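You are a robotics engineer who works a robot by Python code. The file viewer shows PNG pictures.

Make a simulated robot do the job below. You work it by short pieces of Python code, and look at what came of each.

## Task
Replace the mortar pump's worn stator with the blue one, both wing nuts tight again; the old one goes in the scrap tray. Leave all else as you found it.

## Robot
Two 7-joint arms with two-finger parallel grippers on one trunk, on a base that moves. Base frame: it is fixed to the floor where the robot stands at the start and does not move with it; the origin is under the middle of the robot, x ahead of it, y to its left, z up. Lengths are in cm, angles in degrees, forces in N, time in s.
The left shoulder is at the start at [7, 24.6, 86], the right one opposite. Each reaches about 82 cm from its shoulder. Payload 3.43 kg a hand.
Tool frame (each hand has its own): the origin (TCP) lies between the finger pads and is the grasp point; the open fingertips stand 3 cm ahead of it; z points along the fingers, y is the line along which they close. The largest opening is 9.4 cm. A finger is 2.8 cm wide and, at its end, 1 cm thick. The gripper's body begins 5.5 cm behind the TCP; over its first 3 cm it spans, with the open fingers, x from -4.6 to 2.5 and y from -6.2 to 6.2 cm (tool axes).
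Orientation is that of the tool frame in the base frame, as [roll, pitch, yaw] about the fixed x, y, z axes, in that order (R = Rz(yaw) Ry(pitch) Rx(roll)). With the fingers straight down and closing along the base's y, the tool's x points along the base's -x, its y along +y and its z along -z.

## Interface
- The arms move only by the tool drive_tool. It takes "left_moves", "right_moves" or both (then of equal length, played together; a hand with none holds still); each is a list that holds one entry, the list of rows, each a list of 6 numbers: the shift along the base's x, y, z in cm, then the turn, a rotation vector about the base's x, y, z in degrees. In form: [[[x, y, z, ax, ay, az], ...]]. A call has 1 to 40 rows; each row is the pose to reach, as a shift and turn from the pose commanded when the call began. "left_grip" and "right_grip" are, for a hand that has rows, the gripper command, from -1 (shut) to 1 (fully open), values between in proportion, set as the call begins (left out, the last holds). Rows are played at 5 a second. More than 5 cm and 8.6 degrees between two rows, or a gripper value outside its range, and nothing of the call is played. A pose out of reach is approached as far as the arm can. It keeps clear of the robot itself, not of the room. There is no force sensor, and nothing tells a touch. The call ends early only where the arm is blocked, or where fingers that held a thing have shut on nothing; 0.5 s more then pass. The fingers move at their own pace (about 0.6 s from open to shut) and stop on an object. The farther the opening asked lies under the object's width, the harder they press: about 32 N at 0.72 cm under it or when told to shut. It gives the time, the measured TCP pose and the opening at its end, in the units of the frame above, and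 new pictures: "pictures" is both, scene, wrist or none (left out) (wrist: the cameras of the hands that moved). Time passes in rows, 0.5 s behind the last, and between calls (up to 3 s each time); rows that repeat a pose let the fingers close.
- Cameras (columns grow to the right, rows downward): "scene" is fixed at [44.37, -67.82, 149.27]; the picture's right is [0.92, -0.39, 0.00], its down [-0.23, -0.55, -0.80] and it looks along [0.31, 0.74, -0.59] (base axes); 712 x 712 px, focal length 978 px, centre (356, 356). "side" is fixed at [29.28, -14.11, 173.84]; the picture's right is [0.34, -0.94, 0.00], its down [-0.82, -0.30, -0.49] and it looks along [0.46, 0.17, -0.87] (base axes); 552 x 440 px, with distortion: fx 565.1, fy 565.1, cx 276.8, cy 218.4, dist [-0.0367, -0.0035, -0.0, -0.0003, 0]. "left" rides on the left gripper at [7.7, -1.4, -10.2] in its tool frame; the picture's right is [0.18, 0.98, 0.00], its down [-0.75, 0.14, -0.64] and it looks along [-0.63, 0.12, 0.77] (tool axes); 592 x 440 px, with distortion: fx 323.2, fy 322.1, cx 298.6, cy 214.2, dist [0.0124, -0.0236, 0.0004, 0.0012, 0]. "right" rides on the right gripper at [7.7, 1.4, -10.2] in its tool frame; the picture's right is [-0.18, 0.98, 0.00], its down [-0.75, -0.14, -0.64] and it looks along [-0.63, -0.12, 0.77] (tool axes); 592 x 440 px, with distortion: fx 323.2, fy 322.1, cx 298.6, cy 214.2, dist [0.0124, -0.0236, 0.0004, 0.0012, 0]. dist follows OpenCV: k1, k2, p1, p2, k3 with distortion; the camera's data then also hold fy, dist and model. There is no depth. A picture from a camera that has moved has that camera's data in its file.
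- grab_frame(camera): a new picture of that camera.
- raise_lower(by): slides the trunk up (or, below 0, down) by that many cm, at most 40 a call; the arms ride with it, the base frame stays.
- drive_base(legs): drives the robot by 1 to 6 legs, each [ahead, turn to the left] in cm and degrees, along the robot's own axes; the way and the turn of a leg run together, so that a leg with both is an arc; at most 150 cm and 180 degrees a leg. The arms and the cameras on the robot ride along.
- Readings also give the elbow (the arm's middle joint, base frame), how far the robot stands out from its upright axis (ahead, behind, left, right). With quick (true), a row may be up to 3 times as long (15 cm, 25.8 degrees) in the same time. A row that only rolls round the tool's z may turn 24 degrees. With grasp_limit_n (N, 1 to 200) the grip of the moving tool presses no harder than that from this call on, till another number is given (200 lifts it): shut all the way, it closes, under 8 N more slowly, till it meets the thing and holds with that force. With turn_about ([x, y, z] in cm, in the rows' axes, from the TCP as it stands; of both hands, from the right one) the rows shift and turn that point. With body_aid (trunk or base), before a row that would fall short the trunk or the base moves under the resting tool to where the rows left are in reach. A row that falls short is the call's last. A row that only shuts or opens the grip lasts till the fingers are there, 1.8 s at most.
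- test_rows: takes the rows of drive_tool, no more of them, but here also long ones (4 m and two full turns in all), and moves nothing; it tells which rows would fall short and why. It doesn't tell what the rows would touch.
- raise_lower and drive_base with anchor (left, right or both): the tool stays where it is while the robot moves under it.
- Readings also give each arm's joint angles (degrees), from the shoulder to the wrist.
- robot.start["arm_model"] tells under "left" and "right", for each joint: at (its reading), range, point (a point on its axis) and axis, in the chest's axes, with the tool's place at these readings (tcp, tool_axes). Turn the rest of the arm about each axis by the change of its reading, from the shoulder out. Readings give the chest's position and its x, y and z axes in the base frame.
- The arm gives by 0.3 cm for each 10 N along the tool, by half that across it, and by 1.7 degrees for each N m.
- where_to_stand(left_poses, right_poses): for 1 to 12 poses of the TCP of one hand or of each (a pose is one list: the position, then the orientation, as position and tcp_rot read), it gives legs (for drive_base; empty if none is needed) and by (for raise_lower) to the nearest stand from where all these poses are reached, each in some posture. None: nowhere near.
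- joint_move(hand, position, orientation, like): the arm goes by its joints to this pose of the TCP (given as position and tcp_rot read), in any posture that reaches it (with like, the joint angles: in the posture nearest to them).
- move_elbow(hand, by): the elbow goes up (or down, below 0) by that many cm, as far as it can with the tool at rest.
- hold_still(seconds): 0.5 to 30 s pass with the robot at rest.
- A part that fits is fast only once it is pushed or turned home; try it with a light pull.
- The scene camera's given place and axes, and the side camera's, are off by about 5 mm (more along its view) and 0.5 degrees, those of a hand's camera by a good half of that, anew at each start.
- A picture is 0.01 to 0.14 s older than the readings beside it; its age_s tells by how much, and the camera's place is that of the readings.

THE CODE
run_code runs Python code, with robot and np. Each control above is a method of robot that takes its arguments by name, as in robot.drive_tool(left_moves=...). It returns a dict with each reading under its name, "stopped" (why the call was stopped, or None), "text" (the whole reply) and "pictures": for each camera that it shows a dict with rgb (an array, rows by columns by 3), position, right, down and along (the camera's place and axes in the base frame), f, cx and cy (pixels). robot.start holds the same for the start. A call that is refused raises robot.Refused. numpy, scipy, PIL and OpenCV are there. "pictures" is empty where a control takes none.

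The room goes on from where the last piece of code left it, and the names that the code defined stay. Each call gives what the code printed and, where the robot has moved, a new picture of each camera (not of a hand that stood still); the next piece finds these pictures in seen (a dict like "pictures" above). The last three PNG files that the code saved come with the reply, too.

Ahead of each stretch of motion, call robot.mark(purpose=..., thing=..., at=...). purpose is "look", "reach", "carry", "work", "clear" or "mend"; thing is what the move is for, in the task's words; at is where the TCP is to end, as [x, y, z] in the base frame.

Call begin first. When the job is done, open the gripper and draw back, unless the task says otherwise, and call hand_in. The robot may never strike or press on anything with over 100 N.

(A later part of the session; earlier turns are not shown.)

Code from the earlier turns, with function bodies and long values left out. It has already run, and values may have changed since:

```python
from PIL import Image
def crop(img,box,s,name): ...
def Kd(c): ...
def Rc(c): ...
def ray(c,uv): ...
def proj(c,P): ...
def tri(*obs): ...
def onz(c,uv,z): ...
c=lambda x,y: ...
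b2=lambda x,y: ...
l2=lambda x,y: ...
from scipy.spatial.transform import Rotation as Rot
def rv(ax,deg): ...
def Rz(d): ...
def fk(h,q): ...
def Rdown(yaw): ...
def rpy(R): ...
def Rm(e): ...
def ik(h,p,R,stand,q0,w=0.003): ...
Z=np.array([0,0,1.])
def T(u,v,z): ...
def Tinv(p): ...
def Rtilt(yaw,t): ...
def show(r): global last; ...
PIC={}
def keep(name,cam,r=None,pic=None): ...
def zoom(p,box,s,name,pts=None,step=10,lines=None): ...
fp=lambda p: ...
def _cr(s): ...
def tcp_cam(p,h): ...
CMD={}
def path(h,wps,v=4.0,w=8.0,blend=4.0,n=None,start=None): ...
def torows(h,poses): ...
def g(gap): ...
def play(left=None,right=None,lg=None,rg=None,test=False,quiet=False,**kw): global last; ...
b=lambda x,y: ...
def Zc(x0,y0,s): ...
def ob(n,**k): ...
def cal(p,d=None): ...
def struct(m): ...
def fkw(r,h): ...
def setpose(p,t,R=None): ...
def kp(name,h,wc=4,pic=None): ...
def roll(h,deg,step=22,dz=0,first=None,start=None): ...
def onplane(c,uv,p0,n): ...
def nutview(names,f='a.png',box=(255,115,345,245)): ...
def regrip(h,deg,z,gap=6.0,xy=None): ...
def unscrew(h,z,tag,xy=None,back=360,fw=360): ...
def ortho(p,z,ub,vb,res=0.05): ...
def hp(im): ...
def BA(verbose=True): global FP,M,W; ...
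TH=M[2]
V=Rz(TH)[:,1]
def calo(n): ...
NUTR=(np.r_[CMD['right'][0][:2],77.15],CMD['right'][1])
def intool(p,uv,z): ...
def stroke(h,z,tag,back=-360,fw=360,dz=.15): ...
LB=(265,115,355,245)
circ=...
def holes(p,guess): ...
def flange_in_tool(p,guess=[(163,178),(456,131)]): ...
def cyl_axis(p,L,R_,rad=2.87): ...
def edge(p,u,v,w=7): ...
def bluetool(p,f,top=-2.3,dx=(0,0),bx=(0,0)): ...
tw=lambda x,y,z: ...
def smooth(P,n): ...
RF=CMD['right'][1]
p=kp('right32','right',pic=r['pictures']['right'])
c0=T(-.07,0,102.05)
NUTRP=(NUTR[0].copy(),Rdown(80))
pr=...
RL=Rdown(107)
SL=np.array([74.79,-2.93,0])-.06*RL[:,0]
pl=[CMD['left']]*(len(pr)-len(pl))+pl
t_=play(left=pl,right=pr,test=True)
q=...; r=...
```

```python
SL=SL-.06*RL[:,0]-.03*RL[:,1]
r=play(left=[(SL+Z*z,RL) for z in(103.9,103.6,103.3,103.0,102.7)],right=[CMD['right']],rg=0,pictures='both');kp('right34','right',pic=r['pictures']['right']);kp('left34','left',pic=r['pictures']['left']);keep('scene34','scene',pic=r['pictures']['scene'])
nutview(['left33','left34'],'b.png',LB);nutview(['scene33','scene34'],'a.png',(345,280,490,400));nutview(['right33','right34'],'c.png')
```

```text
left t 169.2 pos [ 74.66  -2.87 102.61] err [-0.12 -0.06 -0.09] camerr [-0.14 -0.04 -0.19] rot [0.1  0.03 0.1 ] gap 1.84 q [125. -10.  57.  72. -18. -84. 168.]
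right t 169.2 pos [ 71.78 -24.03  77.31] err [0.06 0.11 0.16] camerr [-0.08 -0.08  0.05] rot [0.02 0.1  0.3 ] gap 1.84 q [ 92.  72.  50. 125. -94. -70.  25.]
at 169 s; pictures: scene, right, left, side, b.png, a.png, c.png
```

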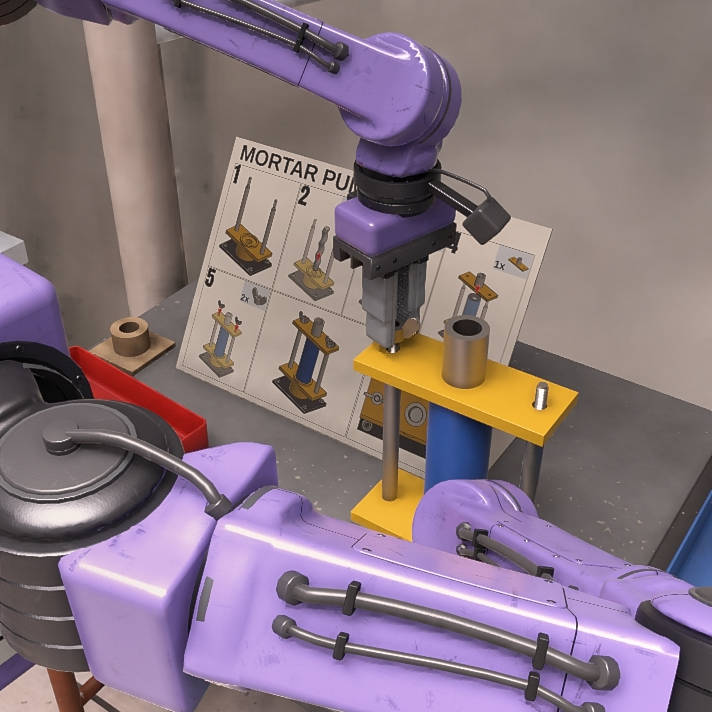

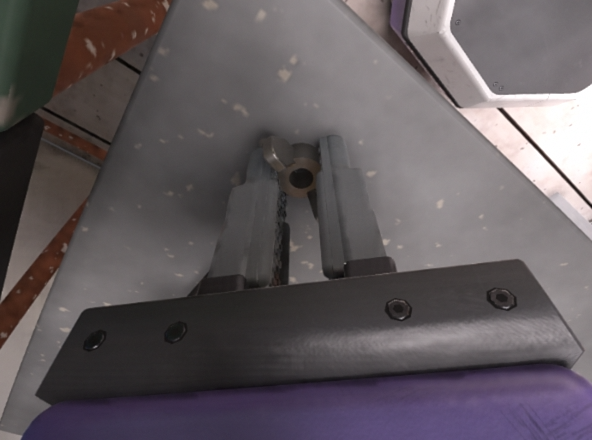

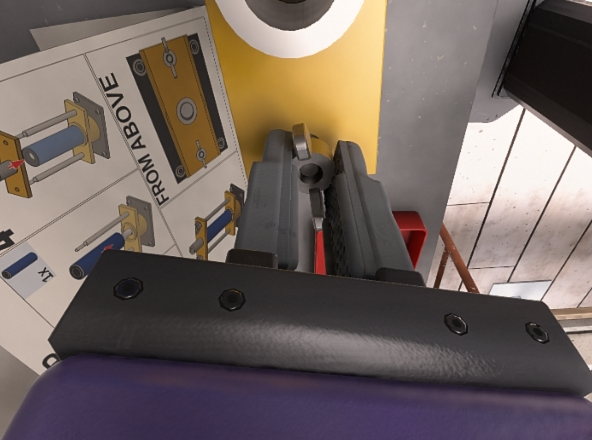

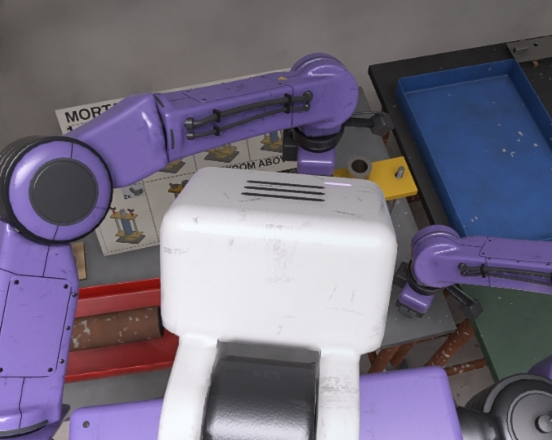

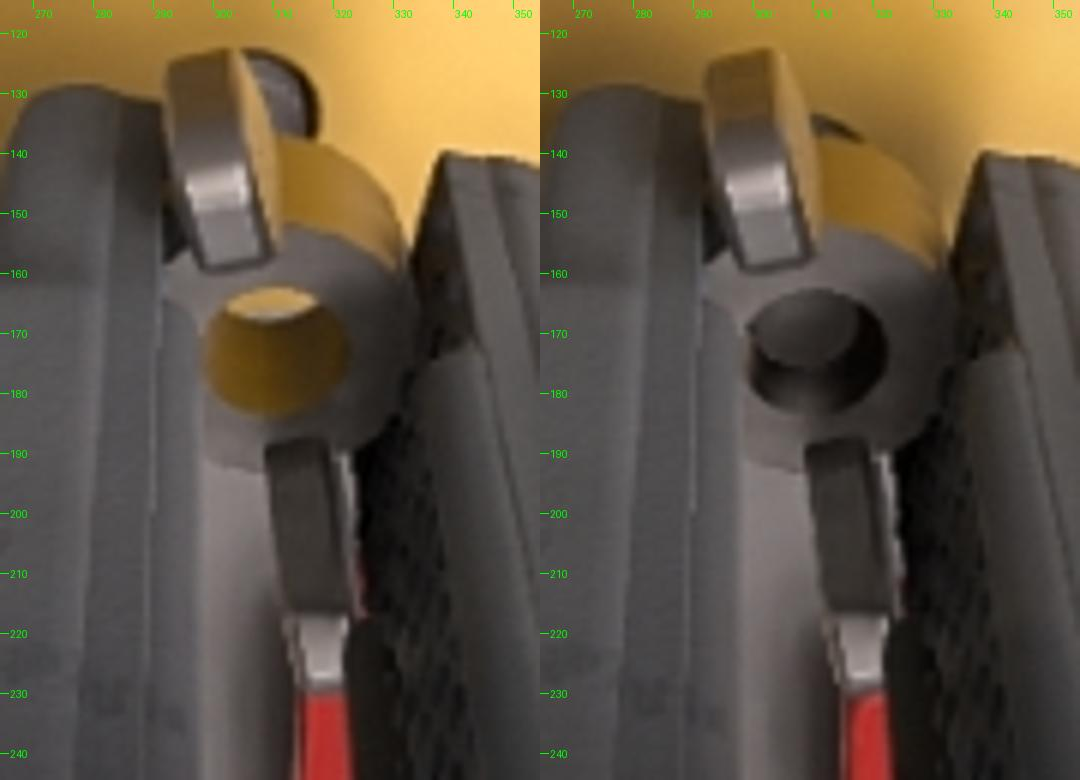

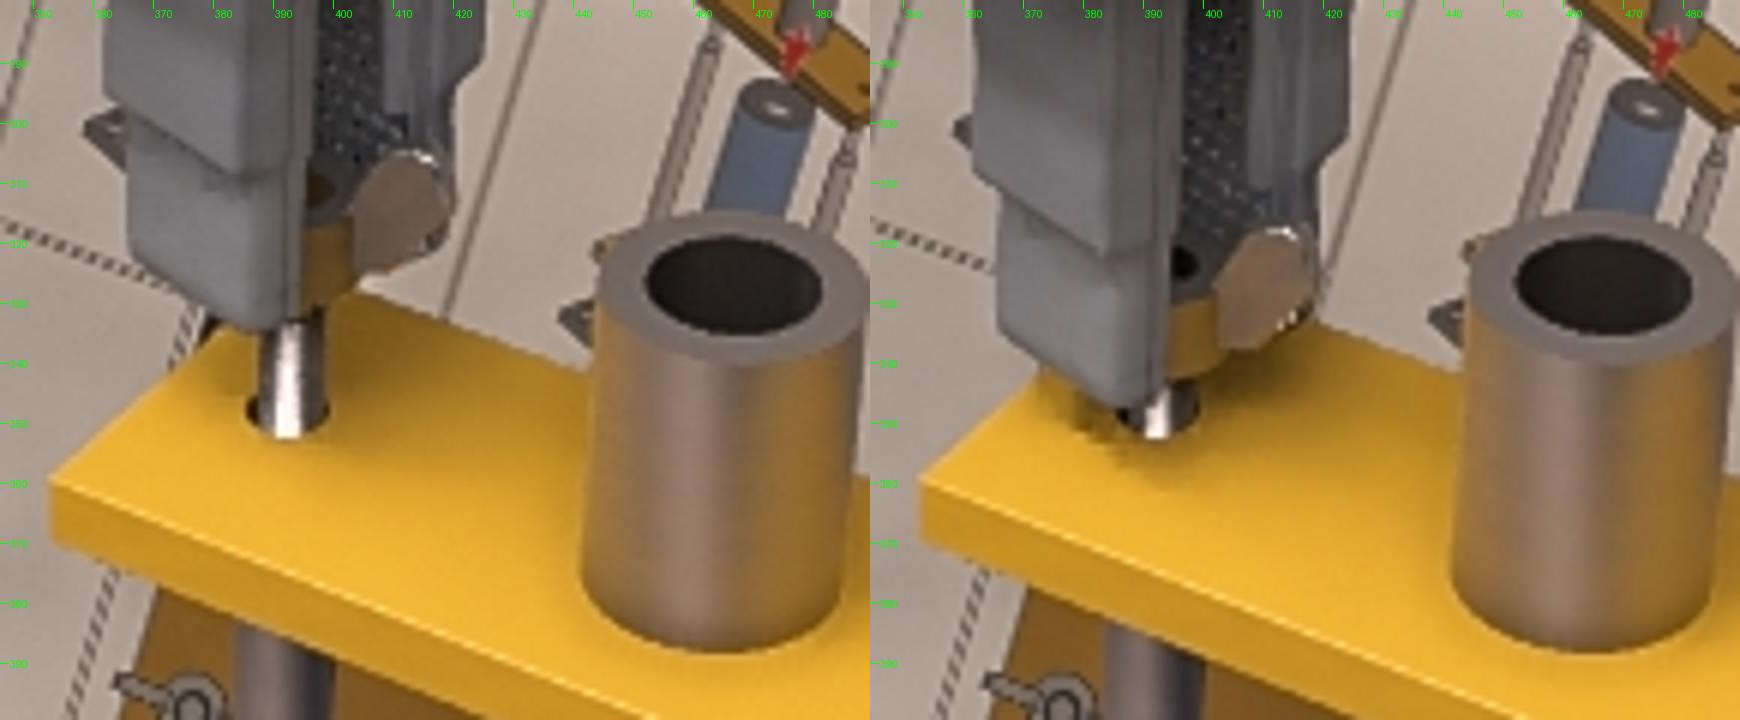

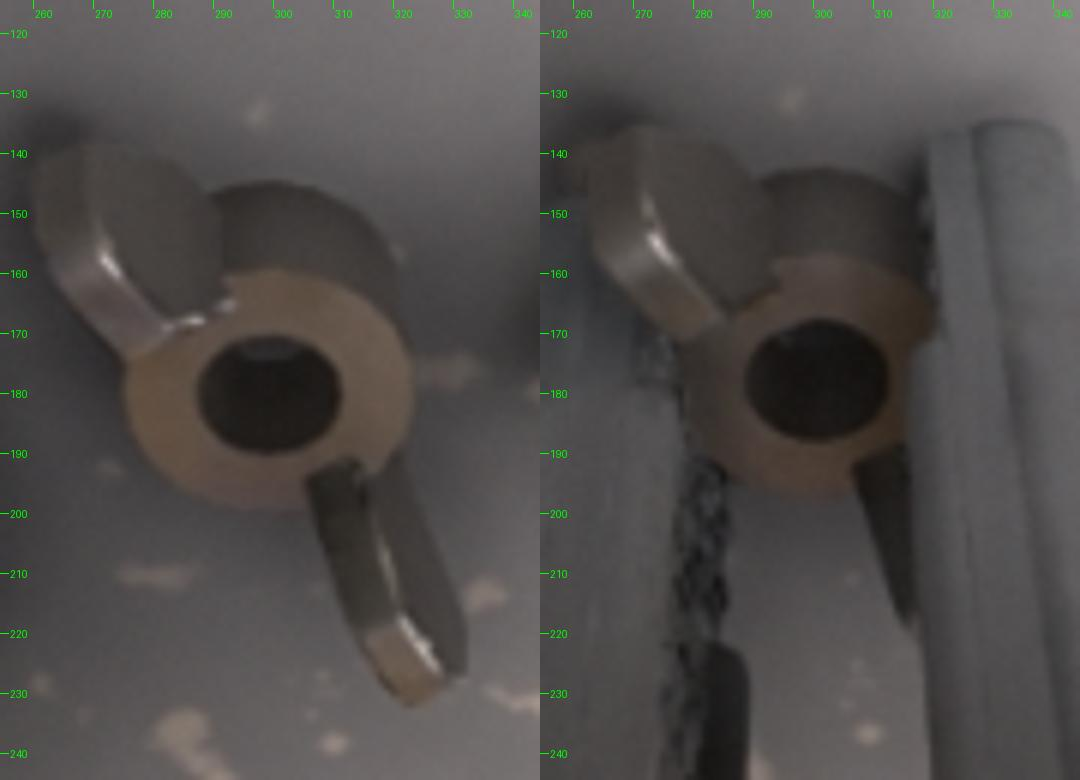

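```python
C0=np.array([74.79,-2.93,0])
pl=[((SL*(1-k)+C0*k)+Z*z,RL) for k,z in((.2,102.35),(.4,102.0),(.6,101.75))]
pl+=[(C0+Z*101.75,Rz(-6)@RL)]
pl+=roll('left',-354,step=18,dz=-.15,first=[10,14],start=pl[-1])
p=CMD['right'][0]
pr=path('right',[(p+Z*3,Rdown(86)),(T(-14,-11,97),Rdown(160)),(T(-13,-15,105),Rdown(205)),(T(-7,-20,106),Rdown(268))],w=8.3)
print(len(pl),len(pr));t_=play(left=pl,right=pr,test=True)
if 'every row' in t_['text']:
    robot.mark(purpose='work',thing='left wing nut',at=(C0+Z*101.4).tolist())
    r=play(left=pl,right=pr,pictures='both');kp('right35','right',pic=r['pictures']['right']);kp('left35','left',pic=r['pictures']['left']);keep('scene35','scene',pic=r['pictures']['scene'])
    nutview(['L3b','left35','L2b'],'b.png',LB)
```

```text
25 24
every row is in reach
left t 175.4 pos [ 74.75  -2.83 101.65] err [-0.04  0.1   0.05] camerr [-0.07  0.01  0.08] rot [0.35 0.21 0.1 ] gap 1.84 q [  75.   -8.  116.   72.  -56. -145. -150.]
right t 175.4 pos [ 83.73 -29.61 106.07] err [ 0.06 -0.04  0.07] camerr [-0.03 -0.03  0.02] rot [ 0.09 -0.2  -0.  ] gap 1.84 q [ 122.   82.   71.  112.  -38. -124. -168.]
at 175 s; pictures: scene, right, left, side, b.png
```

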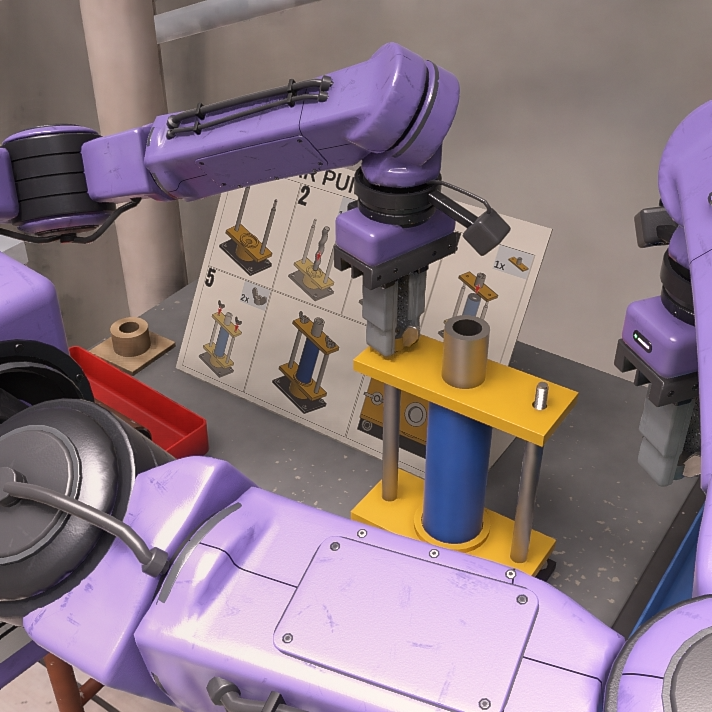

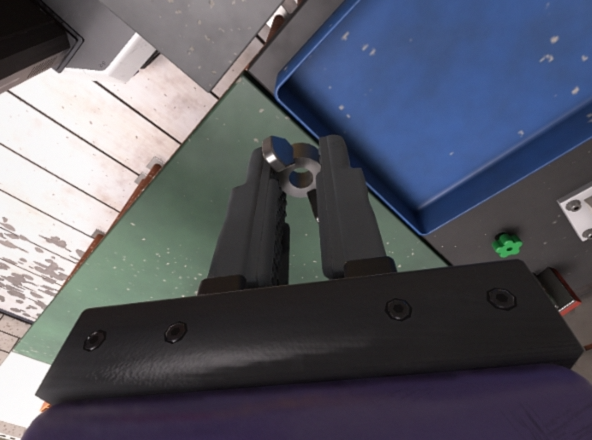

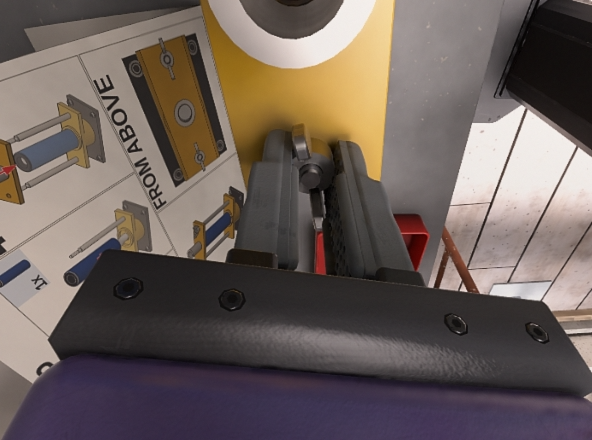

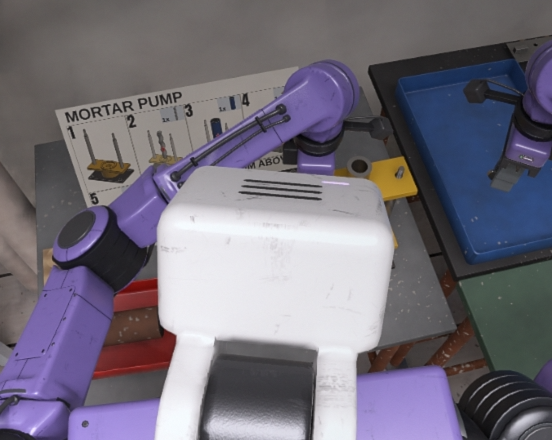

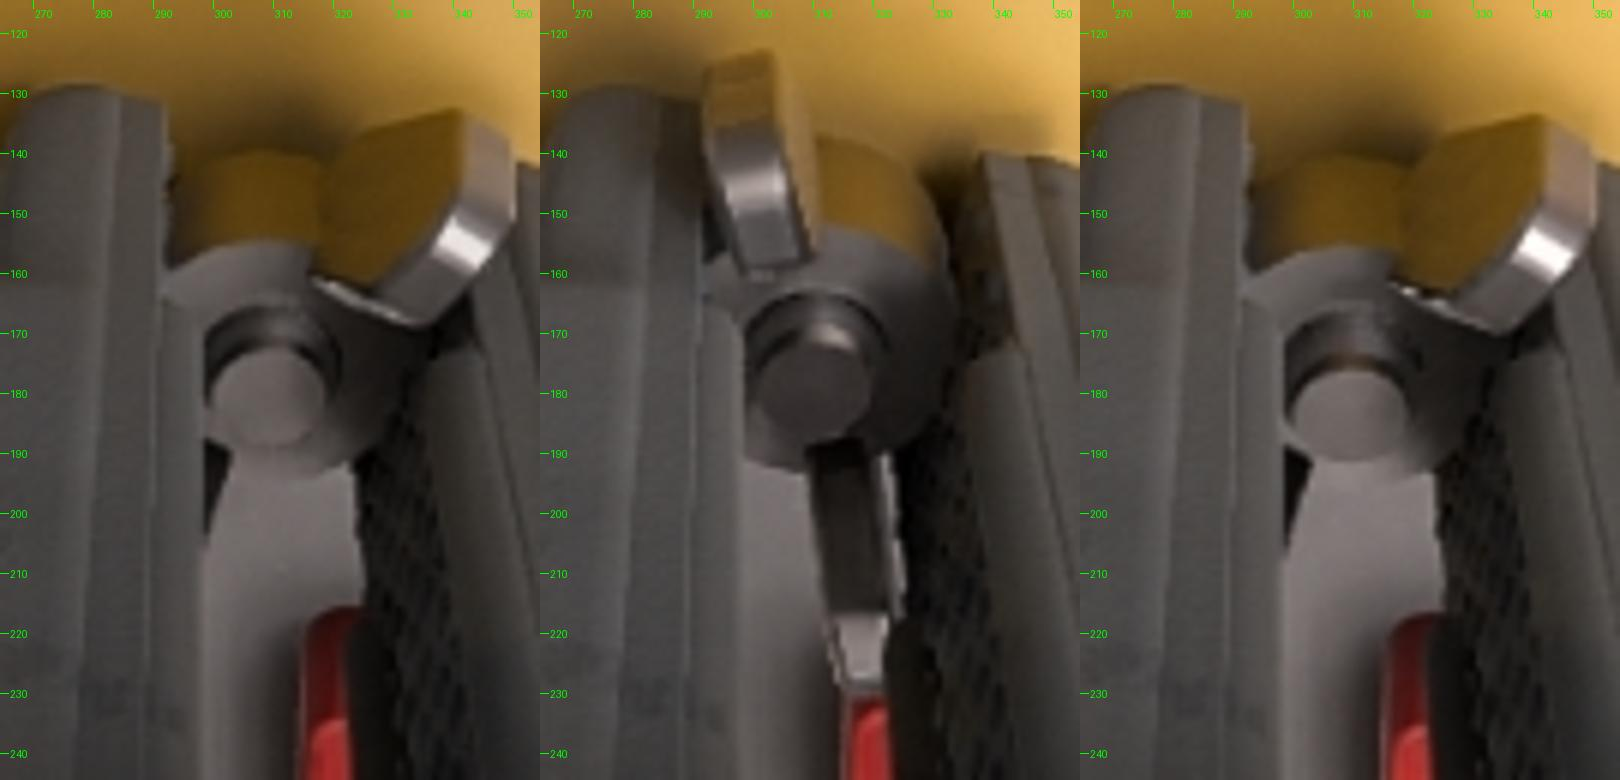

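```python
stroke('left',101.78,'LS2',back=360,fw=-360,dz=-.2)
stroke('left',101.63,'LS3',back=360,fw=-360,dz=-.2)
nutview(['LS2a','LS2b','LS3b'],'a.png',LB);nutview(['left11','left12','L1b'],'b.png',LB)
```

```text
left t 180.1 pos [ 74.66  -3.08 101.75] err [-0.13 -0.15 -0.03] camerr None rot [0.01 0.32 0.1 ] gap 6.02 q [129. -14.  50.  72. -10. -79. 162.]
left t 180.7 pos [ 74.84  -2.82 101.71] err [ 0.05  0.11 -0.07] camerr [ 0.04 -0.16 -0.13] rot [0.04 0.22 0.1 ] gap 1.85 q [129. -14.  50.  72. -10. -79. 162.]
left t 184.7 pos [ 74.83  -2.95 101.59] err [ 0.04 -0.02  0.01] camerr [-0.03 -0.15 -0.05] rot [ 0.29  0.09 -0.2 ] gap 1.85 q [  75.   -7.  116.   72.  -57. -144. -151.]
left t 189.7 pos [ 74.79  -2.87 101.55] err [ 0.    0.06 -0.08] camerr None rot [-0.1  -0.03  0.4 ] gap 6.02 q [130. -14.  50.  73. -10. -78. 161.]
left t 190.4 pos [ 74.79  -2.9  101.54] err [ 0.    0.03 -0.09] camerr [ 0.05 -0.05 -0.1 ] rot [-0.16 -0.15  0.  ] gap 1.88 q [130. -14.  50.  73. -10. -78. 161.]
left t 194.5 pos [ 74.72  -2.93 101.55] err [-0.07  0.    0.12] camerr [ 0.04 -0.15 -0.05] rot [ 0.22 -0.04 -0.2 ] gap 1.86 q [  75.   -7.  116.   73.  -58. -143. -151.]
at 195 s; pictures: scene, side, a.png, b.png
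```

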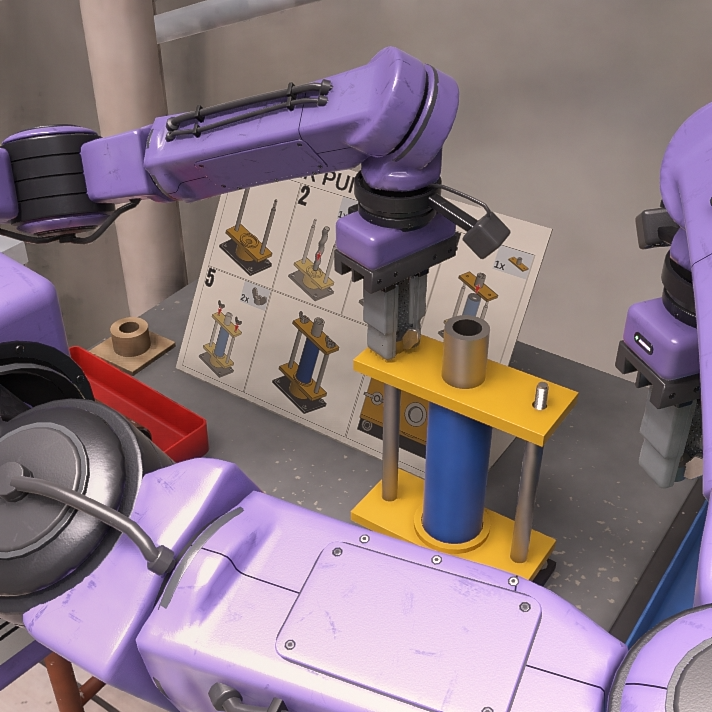

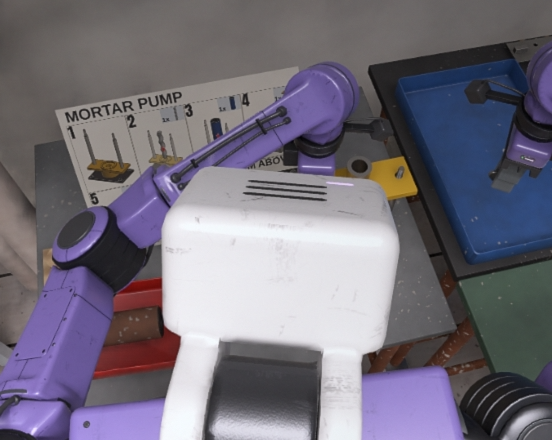

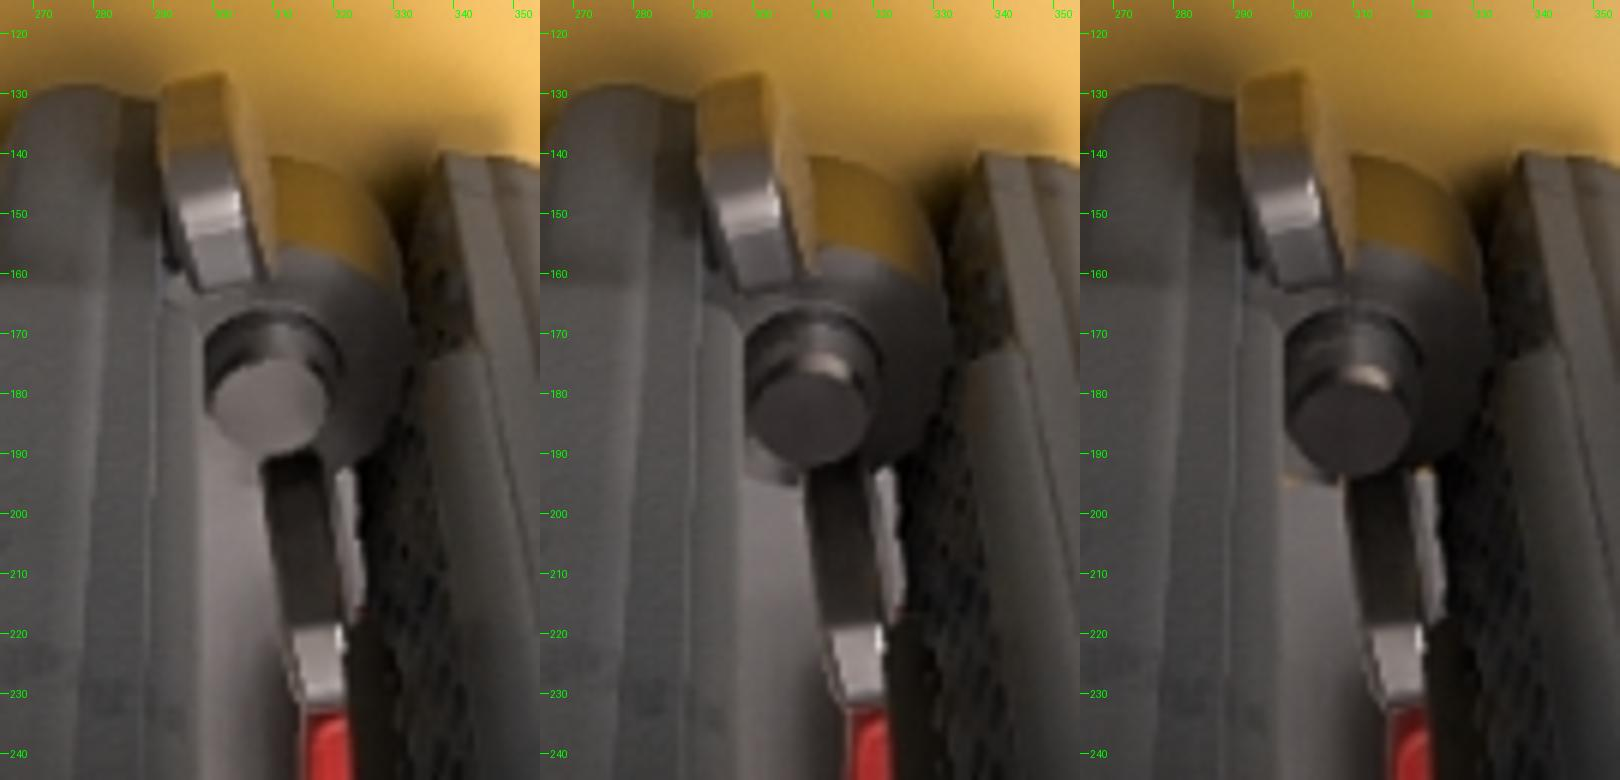

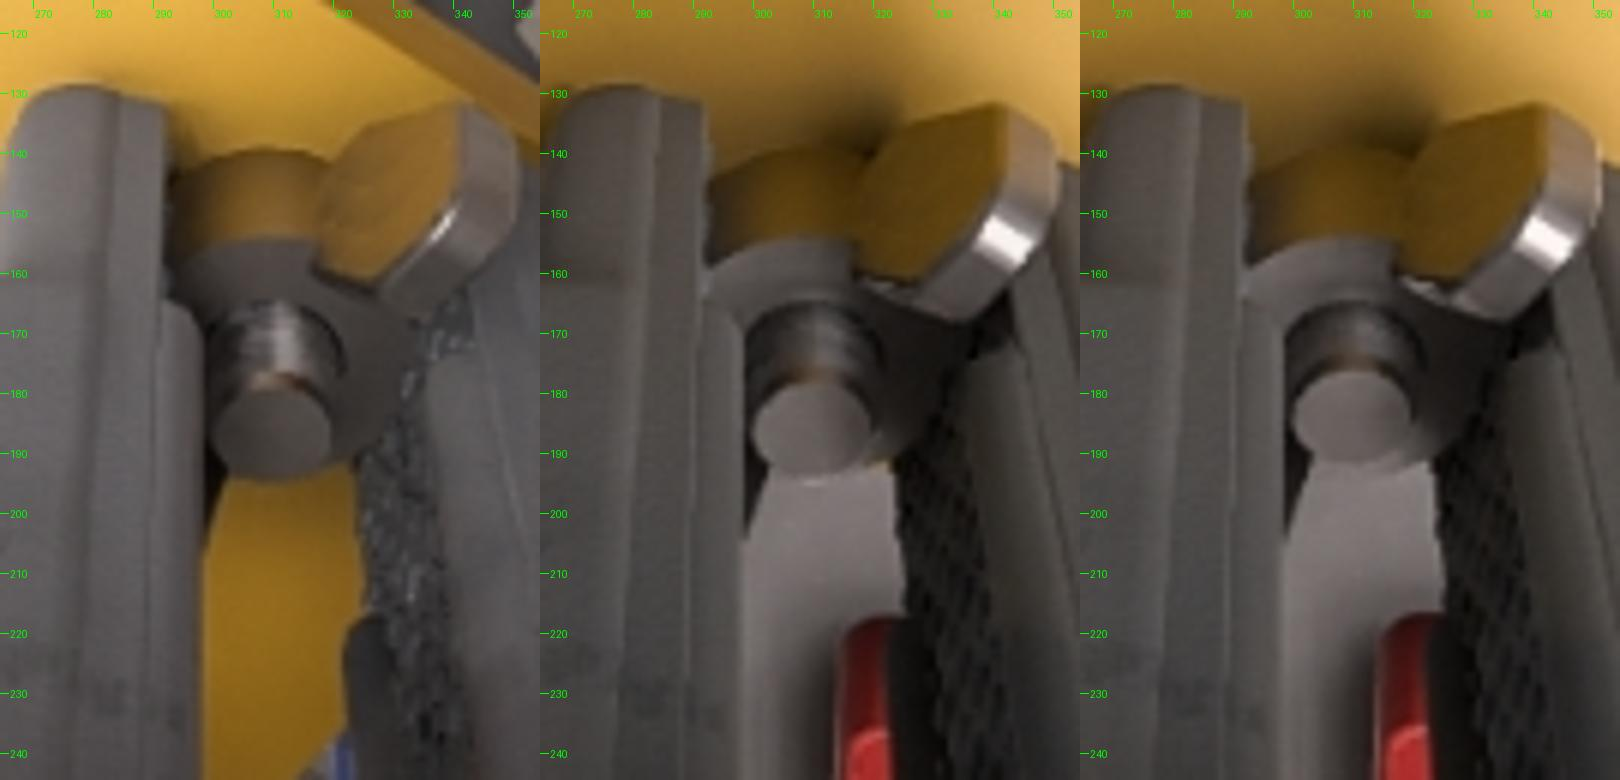

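```python
def yawerr(h): return Rot.from_matrix(Rm(last[h+'_tcp_rot'])@CMD[h][1].T).as_rotvec(degrees=True)[2]
r=regrip('left',360,101.47);kp('LS4a','left',pic=r['pictures']['left'])
r=play(left=roll('left',-176,dz=-.1,step=18,first=[8,14]),pictures='wrist');kp('LS4b','left',pic=r['pictures']['left'])
tot=176;names=['LS4b']
while abs(yawerr('left'))<0.7 and last['left_finger_gap']<1.95 and tot<200:
    r=play(left=[(CMD['left'][0],Rz(-d)@CMD['left'][1]) for d in(4,7)],pictures='wrist');tot+=7;names.append('LT%d'%tot);kp(names[-1],'left',pic=r['pictures']['left'])
print(tot);nutview((['LS4a']+names)[-3:],'a.png',LB)
```

```text
left t 199.5 pos [ 74.71  -2.92 101.51] err [-0.08  0.01  0.04] camerr None rot [-0.06  0.19 -0.1 ] gap 6.05 q [129. -14.  50.  72. -11. -78. 162.]
left t 200.3 pos [ 74.74  -2.95 101.57] err [-0.05 -0.02  0.1 ] camerr [ 0.1   0.03 -0.01] rot [-0.03  0.1  -0.1 ] gap 1.84 q [129. -14.  50.  72. -11. -78. 161.]
left t 203.2 pos [ 74.72  -2.92 101.5 ] err [-0.07  0.01  0.13] camerr [-0.04  0.06 -0.02] rot [ 0.11 -0.28  0.1 ] gap 1.84 q [ 102.   -2.   83.   73.  -43. -105.   12.]
left t 203.9 pos [ 74.72  -2.92 101.5 ] err [-0.07  0.01  0.13] camerr [-0.   -0.06  0.04] rot [ 0.05 -0.19  0.1 ] gap 1.84 q [ 101.   -2.   85.   73.  -45. -106.    6.]
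left t 204.7 pos [ 74.71  -2.94 101.49] err [-0.08 -0.01  0.12] camerr [-0.03  0.07 -0.1 ] rot [ 0.14 -0.29 -0.3 ] gap 1.84 q [ 100.   -2.   86.   73.  -45. -107.   -1.]
left t 205.4 pos [ 74.71  -2.94 101.49] err [-0.08 -0.01  0.12] camerr [ 0.1  -0.07 -0.01] rot [-0.  -0.2  0. ] gap 1.84 q [  99.   -2.   87.   73.  -46. -109.   -7.]
left t 206.2 pos [ 74.71  -2.94 101.49] err [-0.08 -0.01  0.12] camerr [ 0.03  0.07 -0.  ] rot [ 0.09 -0.11 -0.  ] gap 1.84 q [  98.   -2.   88.   73.  -47. -110.  -13.]
204
at 206 s; pictures: scene, left, side, a.png
```

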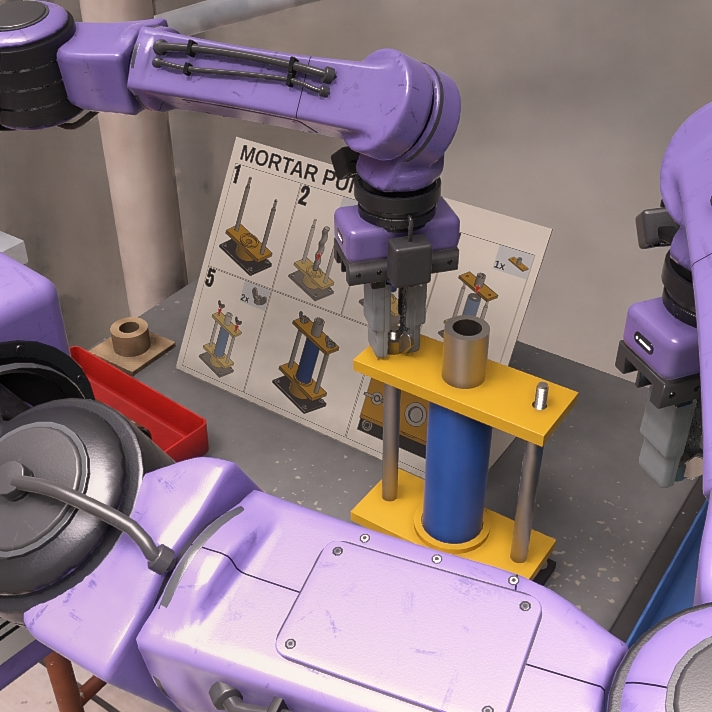

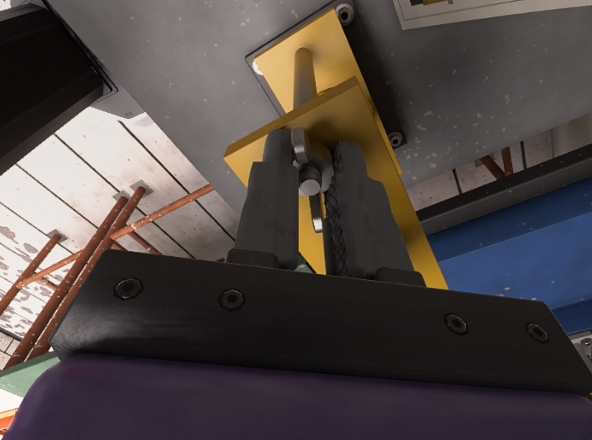

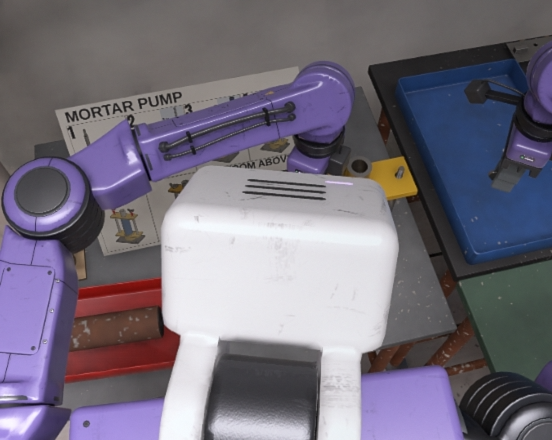

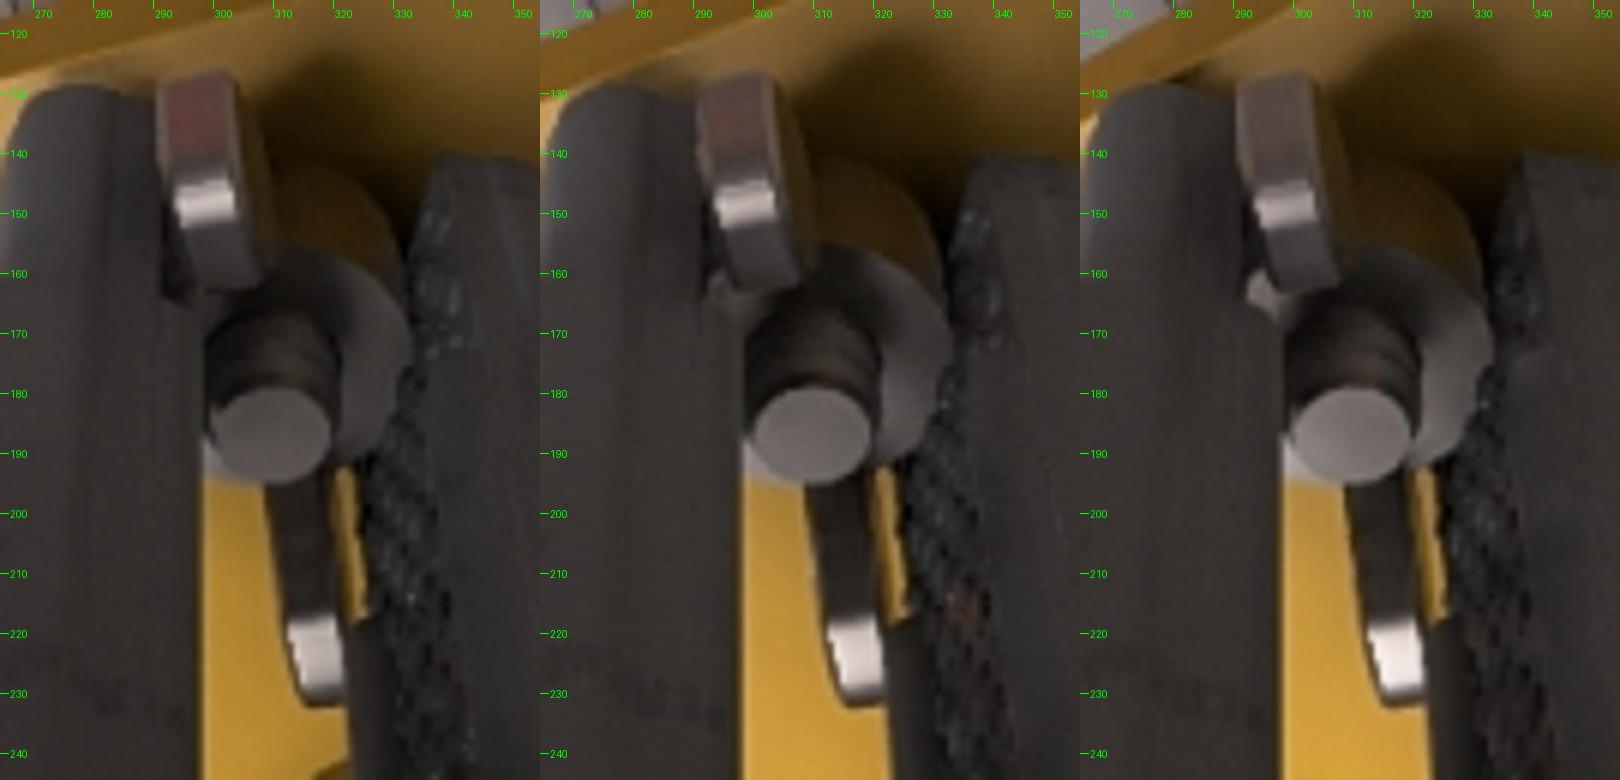

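```python
while abs(yawerr('left'))<0.6 and last['left_finger_gap']<1.95 and tot<355:
    r=play(left=[(CMD['left'][0]-Z*.004,Rz(-10)@CMD['left'][1])],pictures='wrist');tot+=10;names.append('LT%d'%tot);kp(names[-1],'left',pic=r['pictures']['left'])
print(tot);nutview(names[-3:],'a.png',LB)
```

```text
left t 206.9 pos [ 74.72  -2.94 101.48] err [-0.07 -0.01  0.11] camerr [-0.04  0.03 -0.05] rot [-0.06 -0.19  0.2 ] gap 1.84 q [  96.   -2.   91.   73.  -48. -112.  -22.]
left t 207.5 pos [ 74.72  -2.94 101.48] err [-0.07 -0.01  0.12] camerr [0.03 0.14 0.01] rot [-0.09 -0.18  0.2 ] gap 1.84 q [  95.   -2.   92.   73.  -48. -113.  -31.]
left t 208.1 pos [ 74.72  -2.94 101.48] err [-0.07 -0.01  0.12] camerr [ 0.04  0.02 -0.04] rot [-0.12 -0.16  0.1 ] gap 1.84 q [  93.   -2.   94.   73.  -50. -116.  -40.]
left t 208.7 pos [ 74.73  -2.94 101.47] err [-0.06 -0.01  0.12] camerr [ 0.06 -0.03 -0.11] rot [-0.15 -0.14  0.2 ] gap 1.84 q [  92.   -2.   95.   73.  -50. -117.  -49.]
left t 209.4 pos [ 74.73  -2.94 101.47] err [-0.06 -0.01  0.12] camerr [ 0.11  0.05 -0.04] rot [-0.17 -0.11  0.3 ] gap 1.84 q [  91.   -2.   97.   73.  -51. -120.  -57.]
left t 210.2 pos [ 74.73  -2.95 101.46] err [-0.06 -0.02  0.11] camerr [ 0.06  0.1  -0.  ] rot [-0.22  0.01 -0.2 ] gap 1.84 q [  89.   -3.   99.   73.  -52. -122.  -67.]
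left t 210.8 pos [ 74.73  -2.95 101.46] err [-0.06 -0.02  0.12] camerr [ 0.04  0.04 -0.02] rot [-0.1  -0.02  0.2 ] gap 1.84 q [  88.   -3.  101.   73.  -52. -124.  -75.]
left t 211.4 pos [ 74.74  -2.95 101.46] err [-0.05 -0.02  0.12] camerr [-0.02  0.06 -0.02] rot [-0.19 -0.11  0.3 ] gap 1.84 q [  87.   -3.  102.   73.  -53. -125.  -85.]
left t 212.0 pos [ 74.74  -2.95 101.45] err [-0.05 -0.02  0.12] camerr [-0.06  0.05 -0.07] rot [-0.21 -0.08  0.2 ] gap 1.84 q [  84.   -4.  104.   73.  -54. -128.  -93.]
left t 212.6 pos [ 74.74  -2.96 101.45] err [-0.05 -0.03  0.12] camerr [-0.07 -0.08 -0.08] rot [-0.22 -0.04  0.2 ] gap 1.84 q [  83.   -4.  106.   73.  -55. -130. -102.]
left t 213.2 pos [ 74.74  -2.96 101.44] err [-0.05 -0.03  0.11] camerr [-0.01  0.03  0.09] rot [-0.31  0.05  0.1 ] gap 1.84 q [  82.   -4.  107.   73.  -56. -131. -111.]
left t 213.9 pos [ 74.74  -2.96 101.44] err [-0.05 -0.03  0.12] camerr [ 0.04 -0.1  -0.06] rot [-0.16  0.12  0.1 ] gap 1.84 q [  80.   -5.  109.   73.  -56. -134. -120.]
left t 214.6 pos [ 74.78  -2.93 101.4 ] err [-0.01  0.    0.08] camerr [ 0.09 -0.11  0.08] rot [-0.21  0.08  0.1 ] gap 1.84 q [  79.   -5.  110.   73.  -56. -136. -129.]
left t 215.3 pos [ 74.78  -2.93 101.4 ] err [-0.01  0.    0.09] camerr [ 0.09 -0.01  0.03] rot [-0.05  0.08  0.  ] gap 1.84 q [  78.   -6.  112.   73.  -57. -139. -138.]
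left t 215.9 pos [ 74.78  -2.93 101.4 ] err [-0.01  0.    0.09] camerr [ 0.03 -0.08  0.06] rot [-0.04  0.09  0.  ] gap 1.84 q [  76.   -7.  115.   73.  -57. -142. -146.]
left t 216.5 pos [ 74.78  -2.93 101.39] err [-0.01  0.    0.08] camerr [-0.   0.   0.1] rot [-0.02  0.1   0.  ] gap 1.84 q [  75.   -7.  116.   73.  -58. -144. -155.]
364
at 216 s; pictures: scene, left, side, a.png
```

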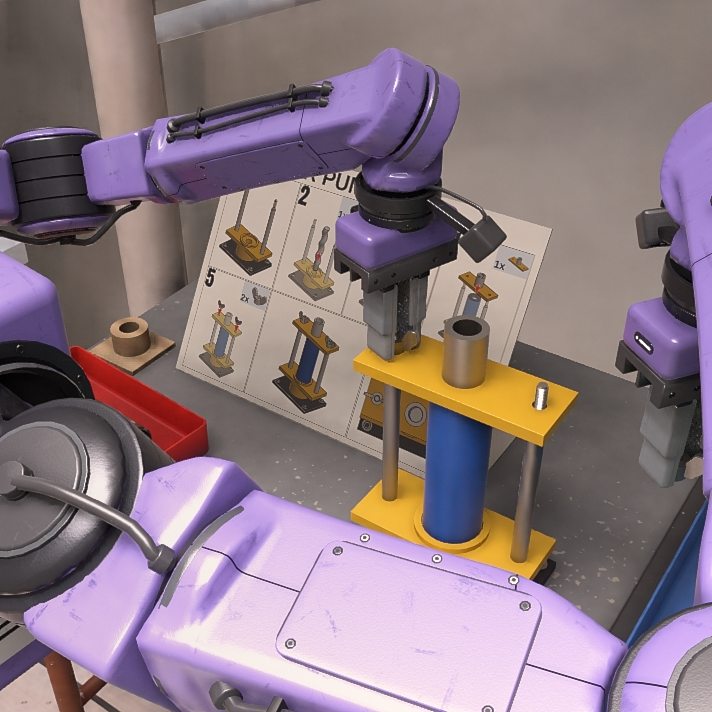

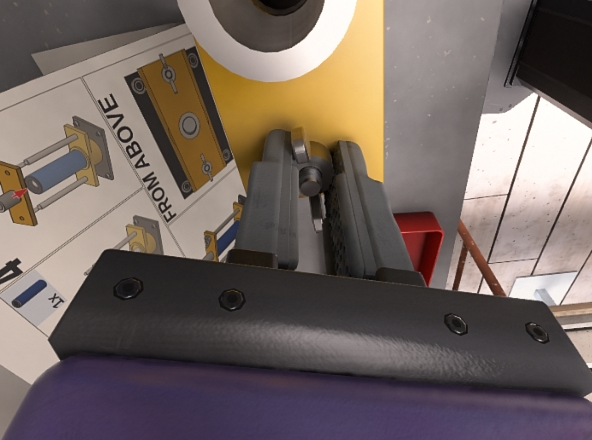

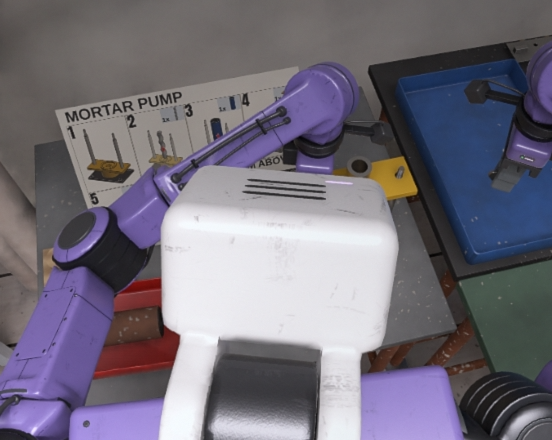

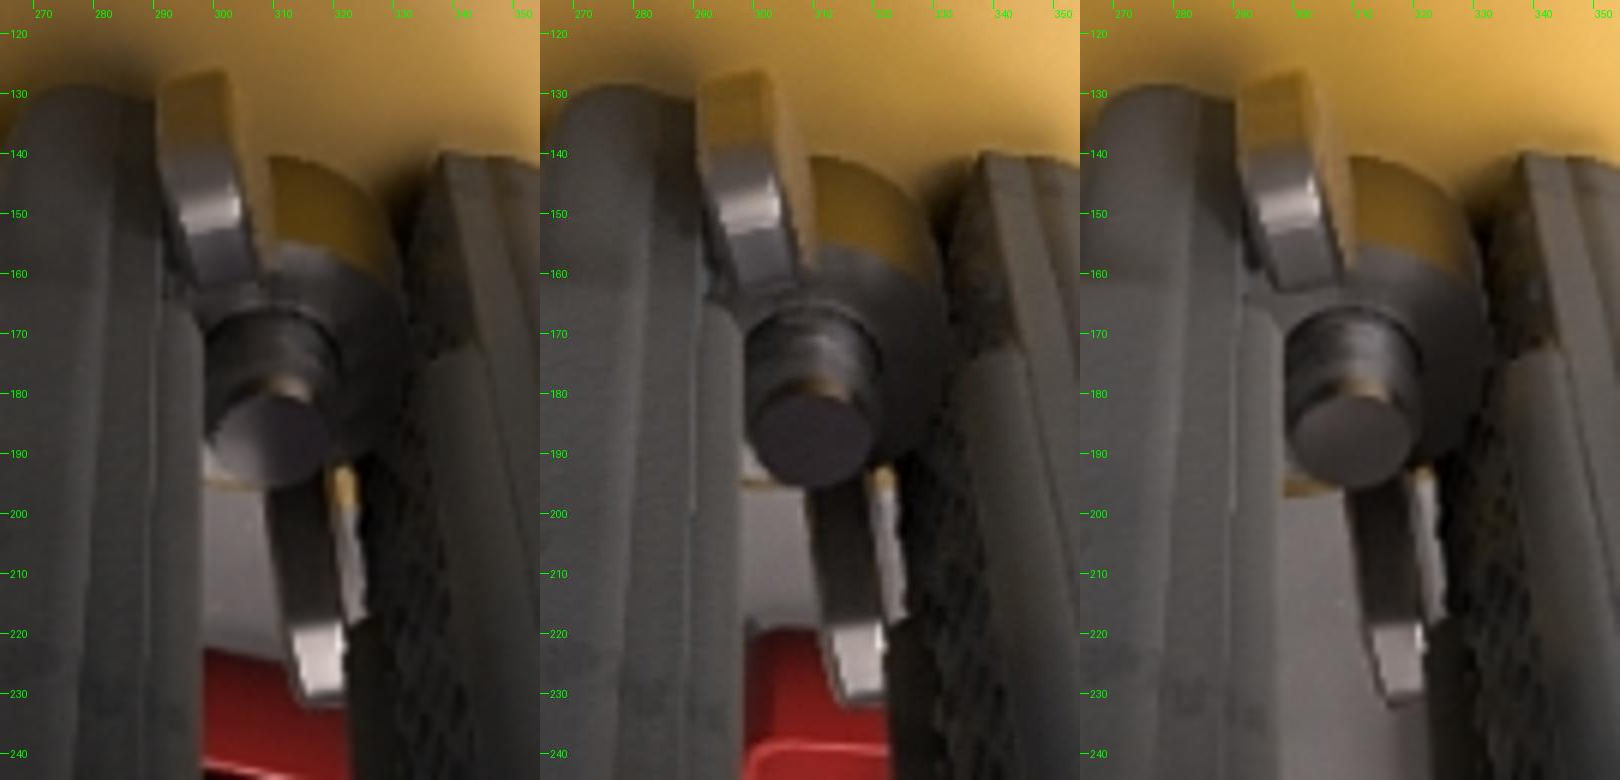

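```python
for i in range(2):
    ps=[(CMD['left'][0],Rz(-8)@CMD['left'][1])]
    if 'every row' not in play(left=ps,test=True)['text']: break
    r=play(left=ps,pictures='wrist');tot+=8;names.append('LT%d'%tot);kp(names[-1],'left',pic=r['pictures']['left'])
    if abs(yawerr('left'))>0.6 or last['left_finger_gap']>1.95: break
print(tot);nutview(names[-3:],'a.png',LB)
```

```text
every row is in reach
left t 217.1 pos [ 74.78  -2.93 101.39] err [-0.01  0.    0.08] camerr [-0.13 -0.13 -0.07] rot [-0.12  0.19 -0.  ] gap 1.84 q [  73.   -8.  118.   73.  -58. -147. -161.]
every row is in reach
left t 217.9 pos [ 74.77  -2.93 101.39] err [-0.02  0.    0.08] camerr [ 0.02 -0.04 -0.02] rot [0.01 0.1  0.1 ] gap 1.84 q [  72.   -8.  119.   73.  -58. -148. -168.]
380
at 218 s; pictures: scene, left, side, a.png
```

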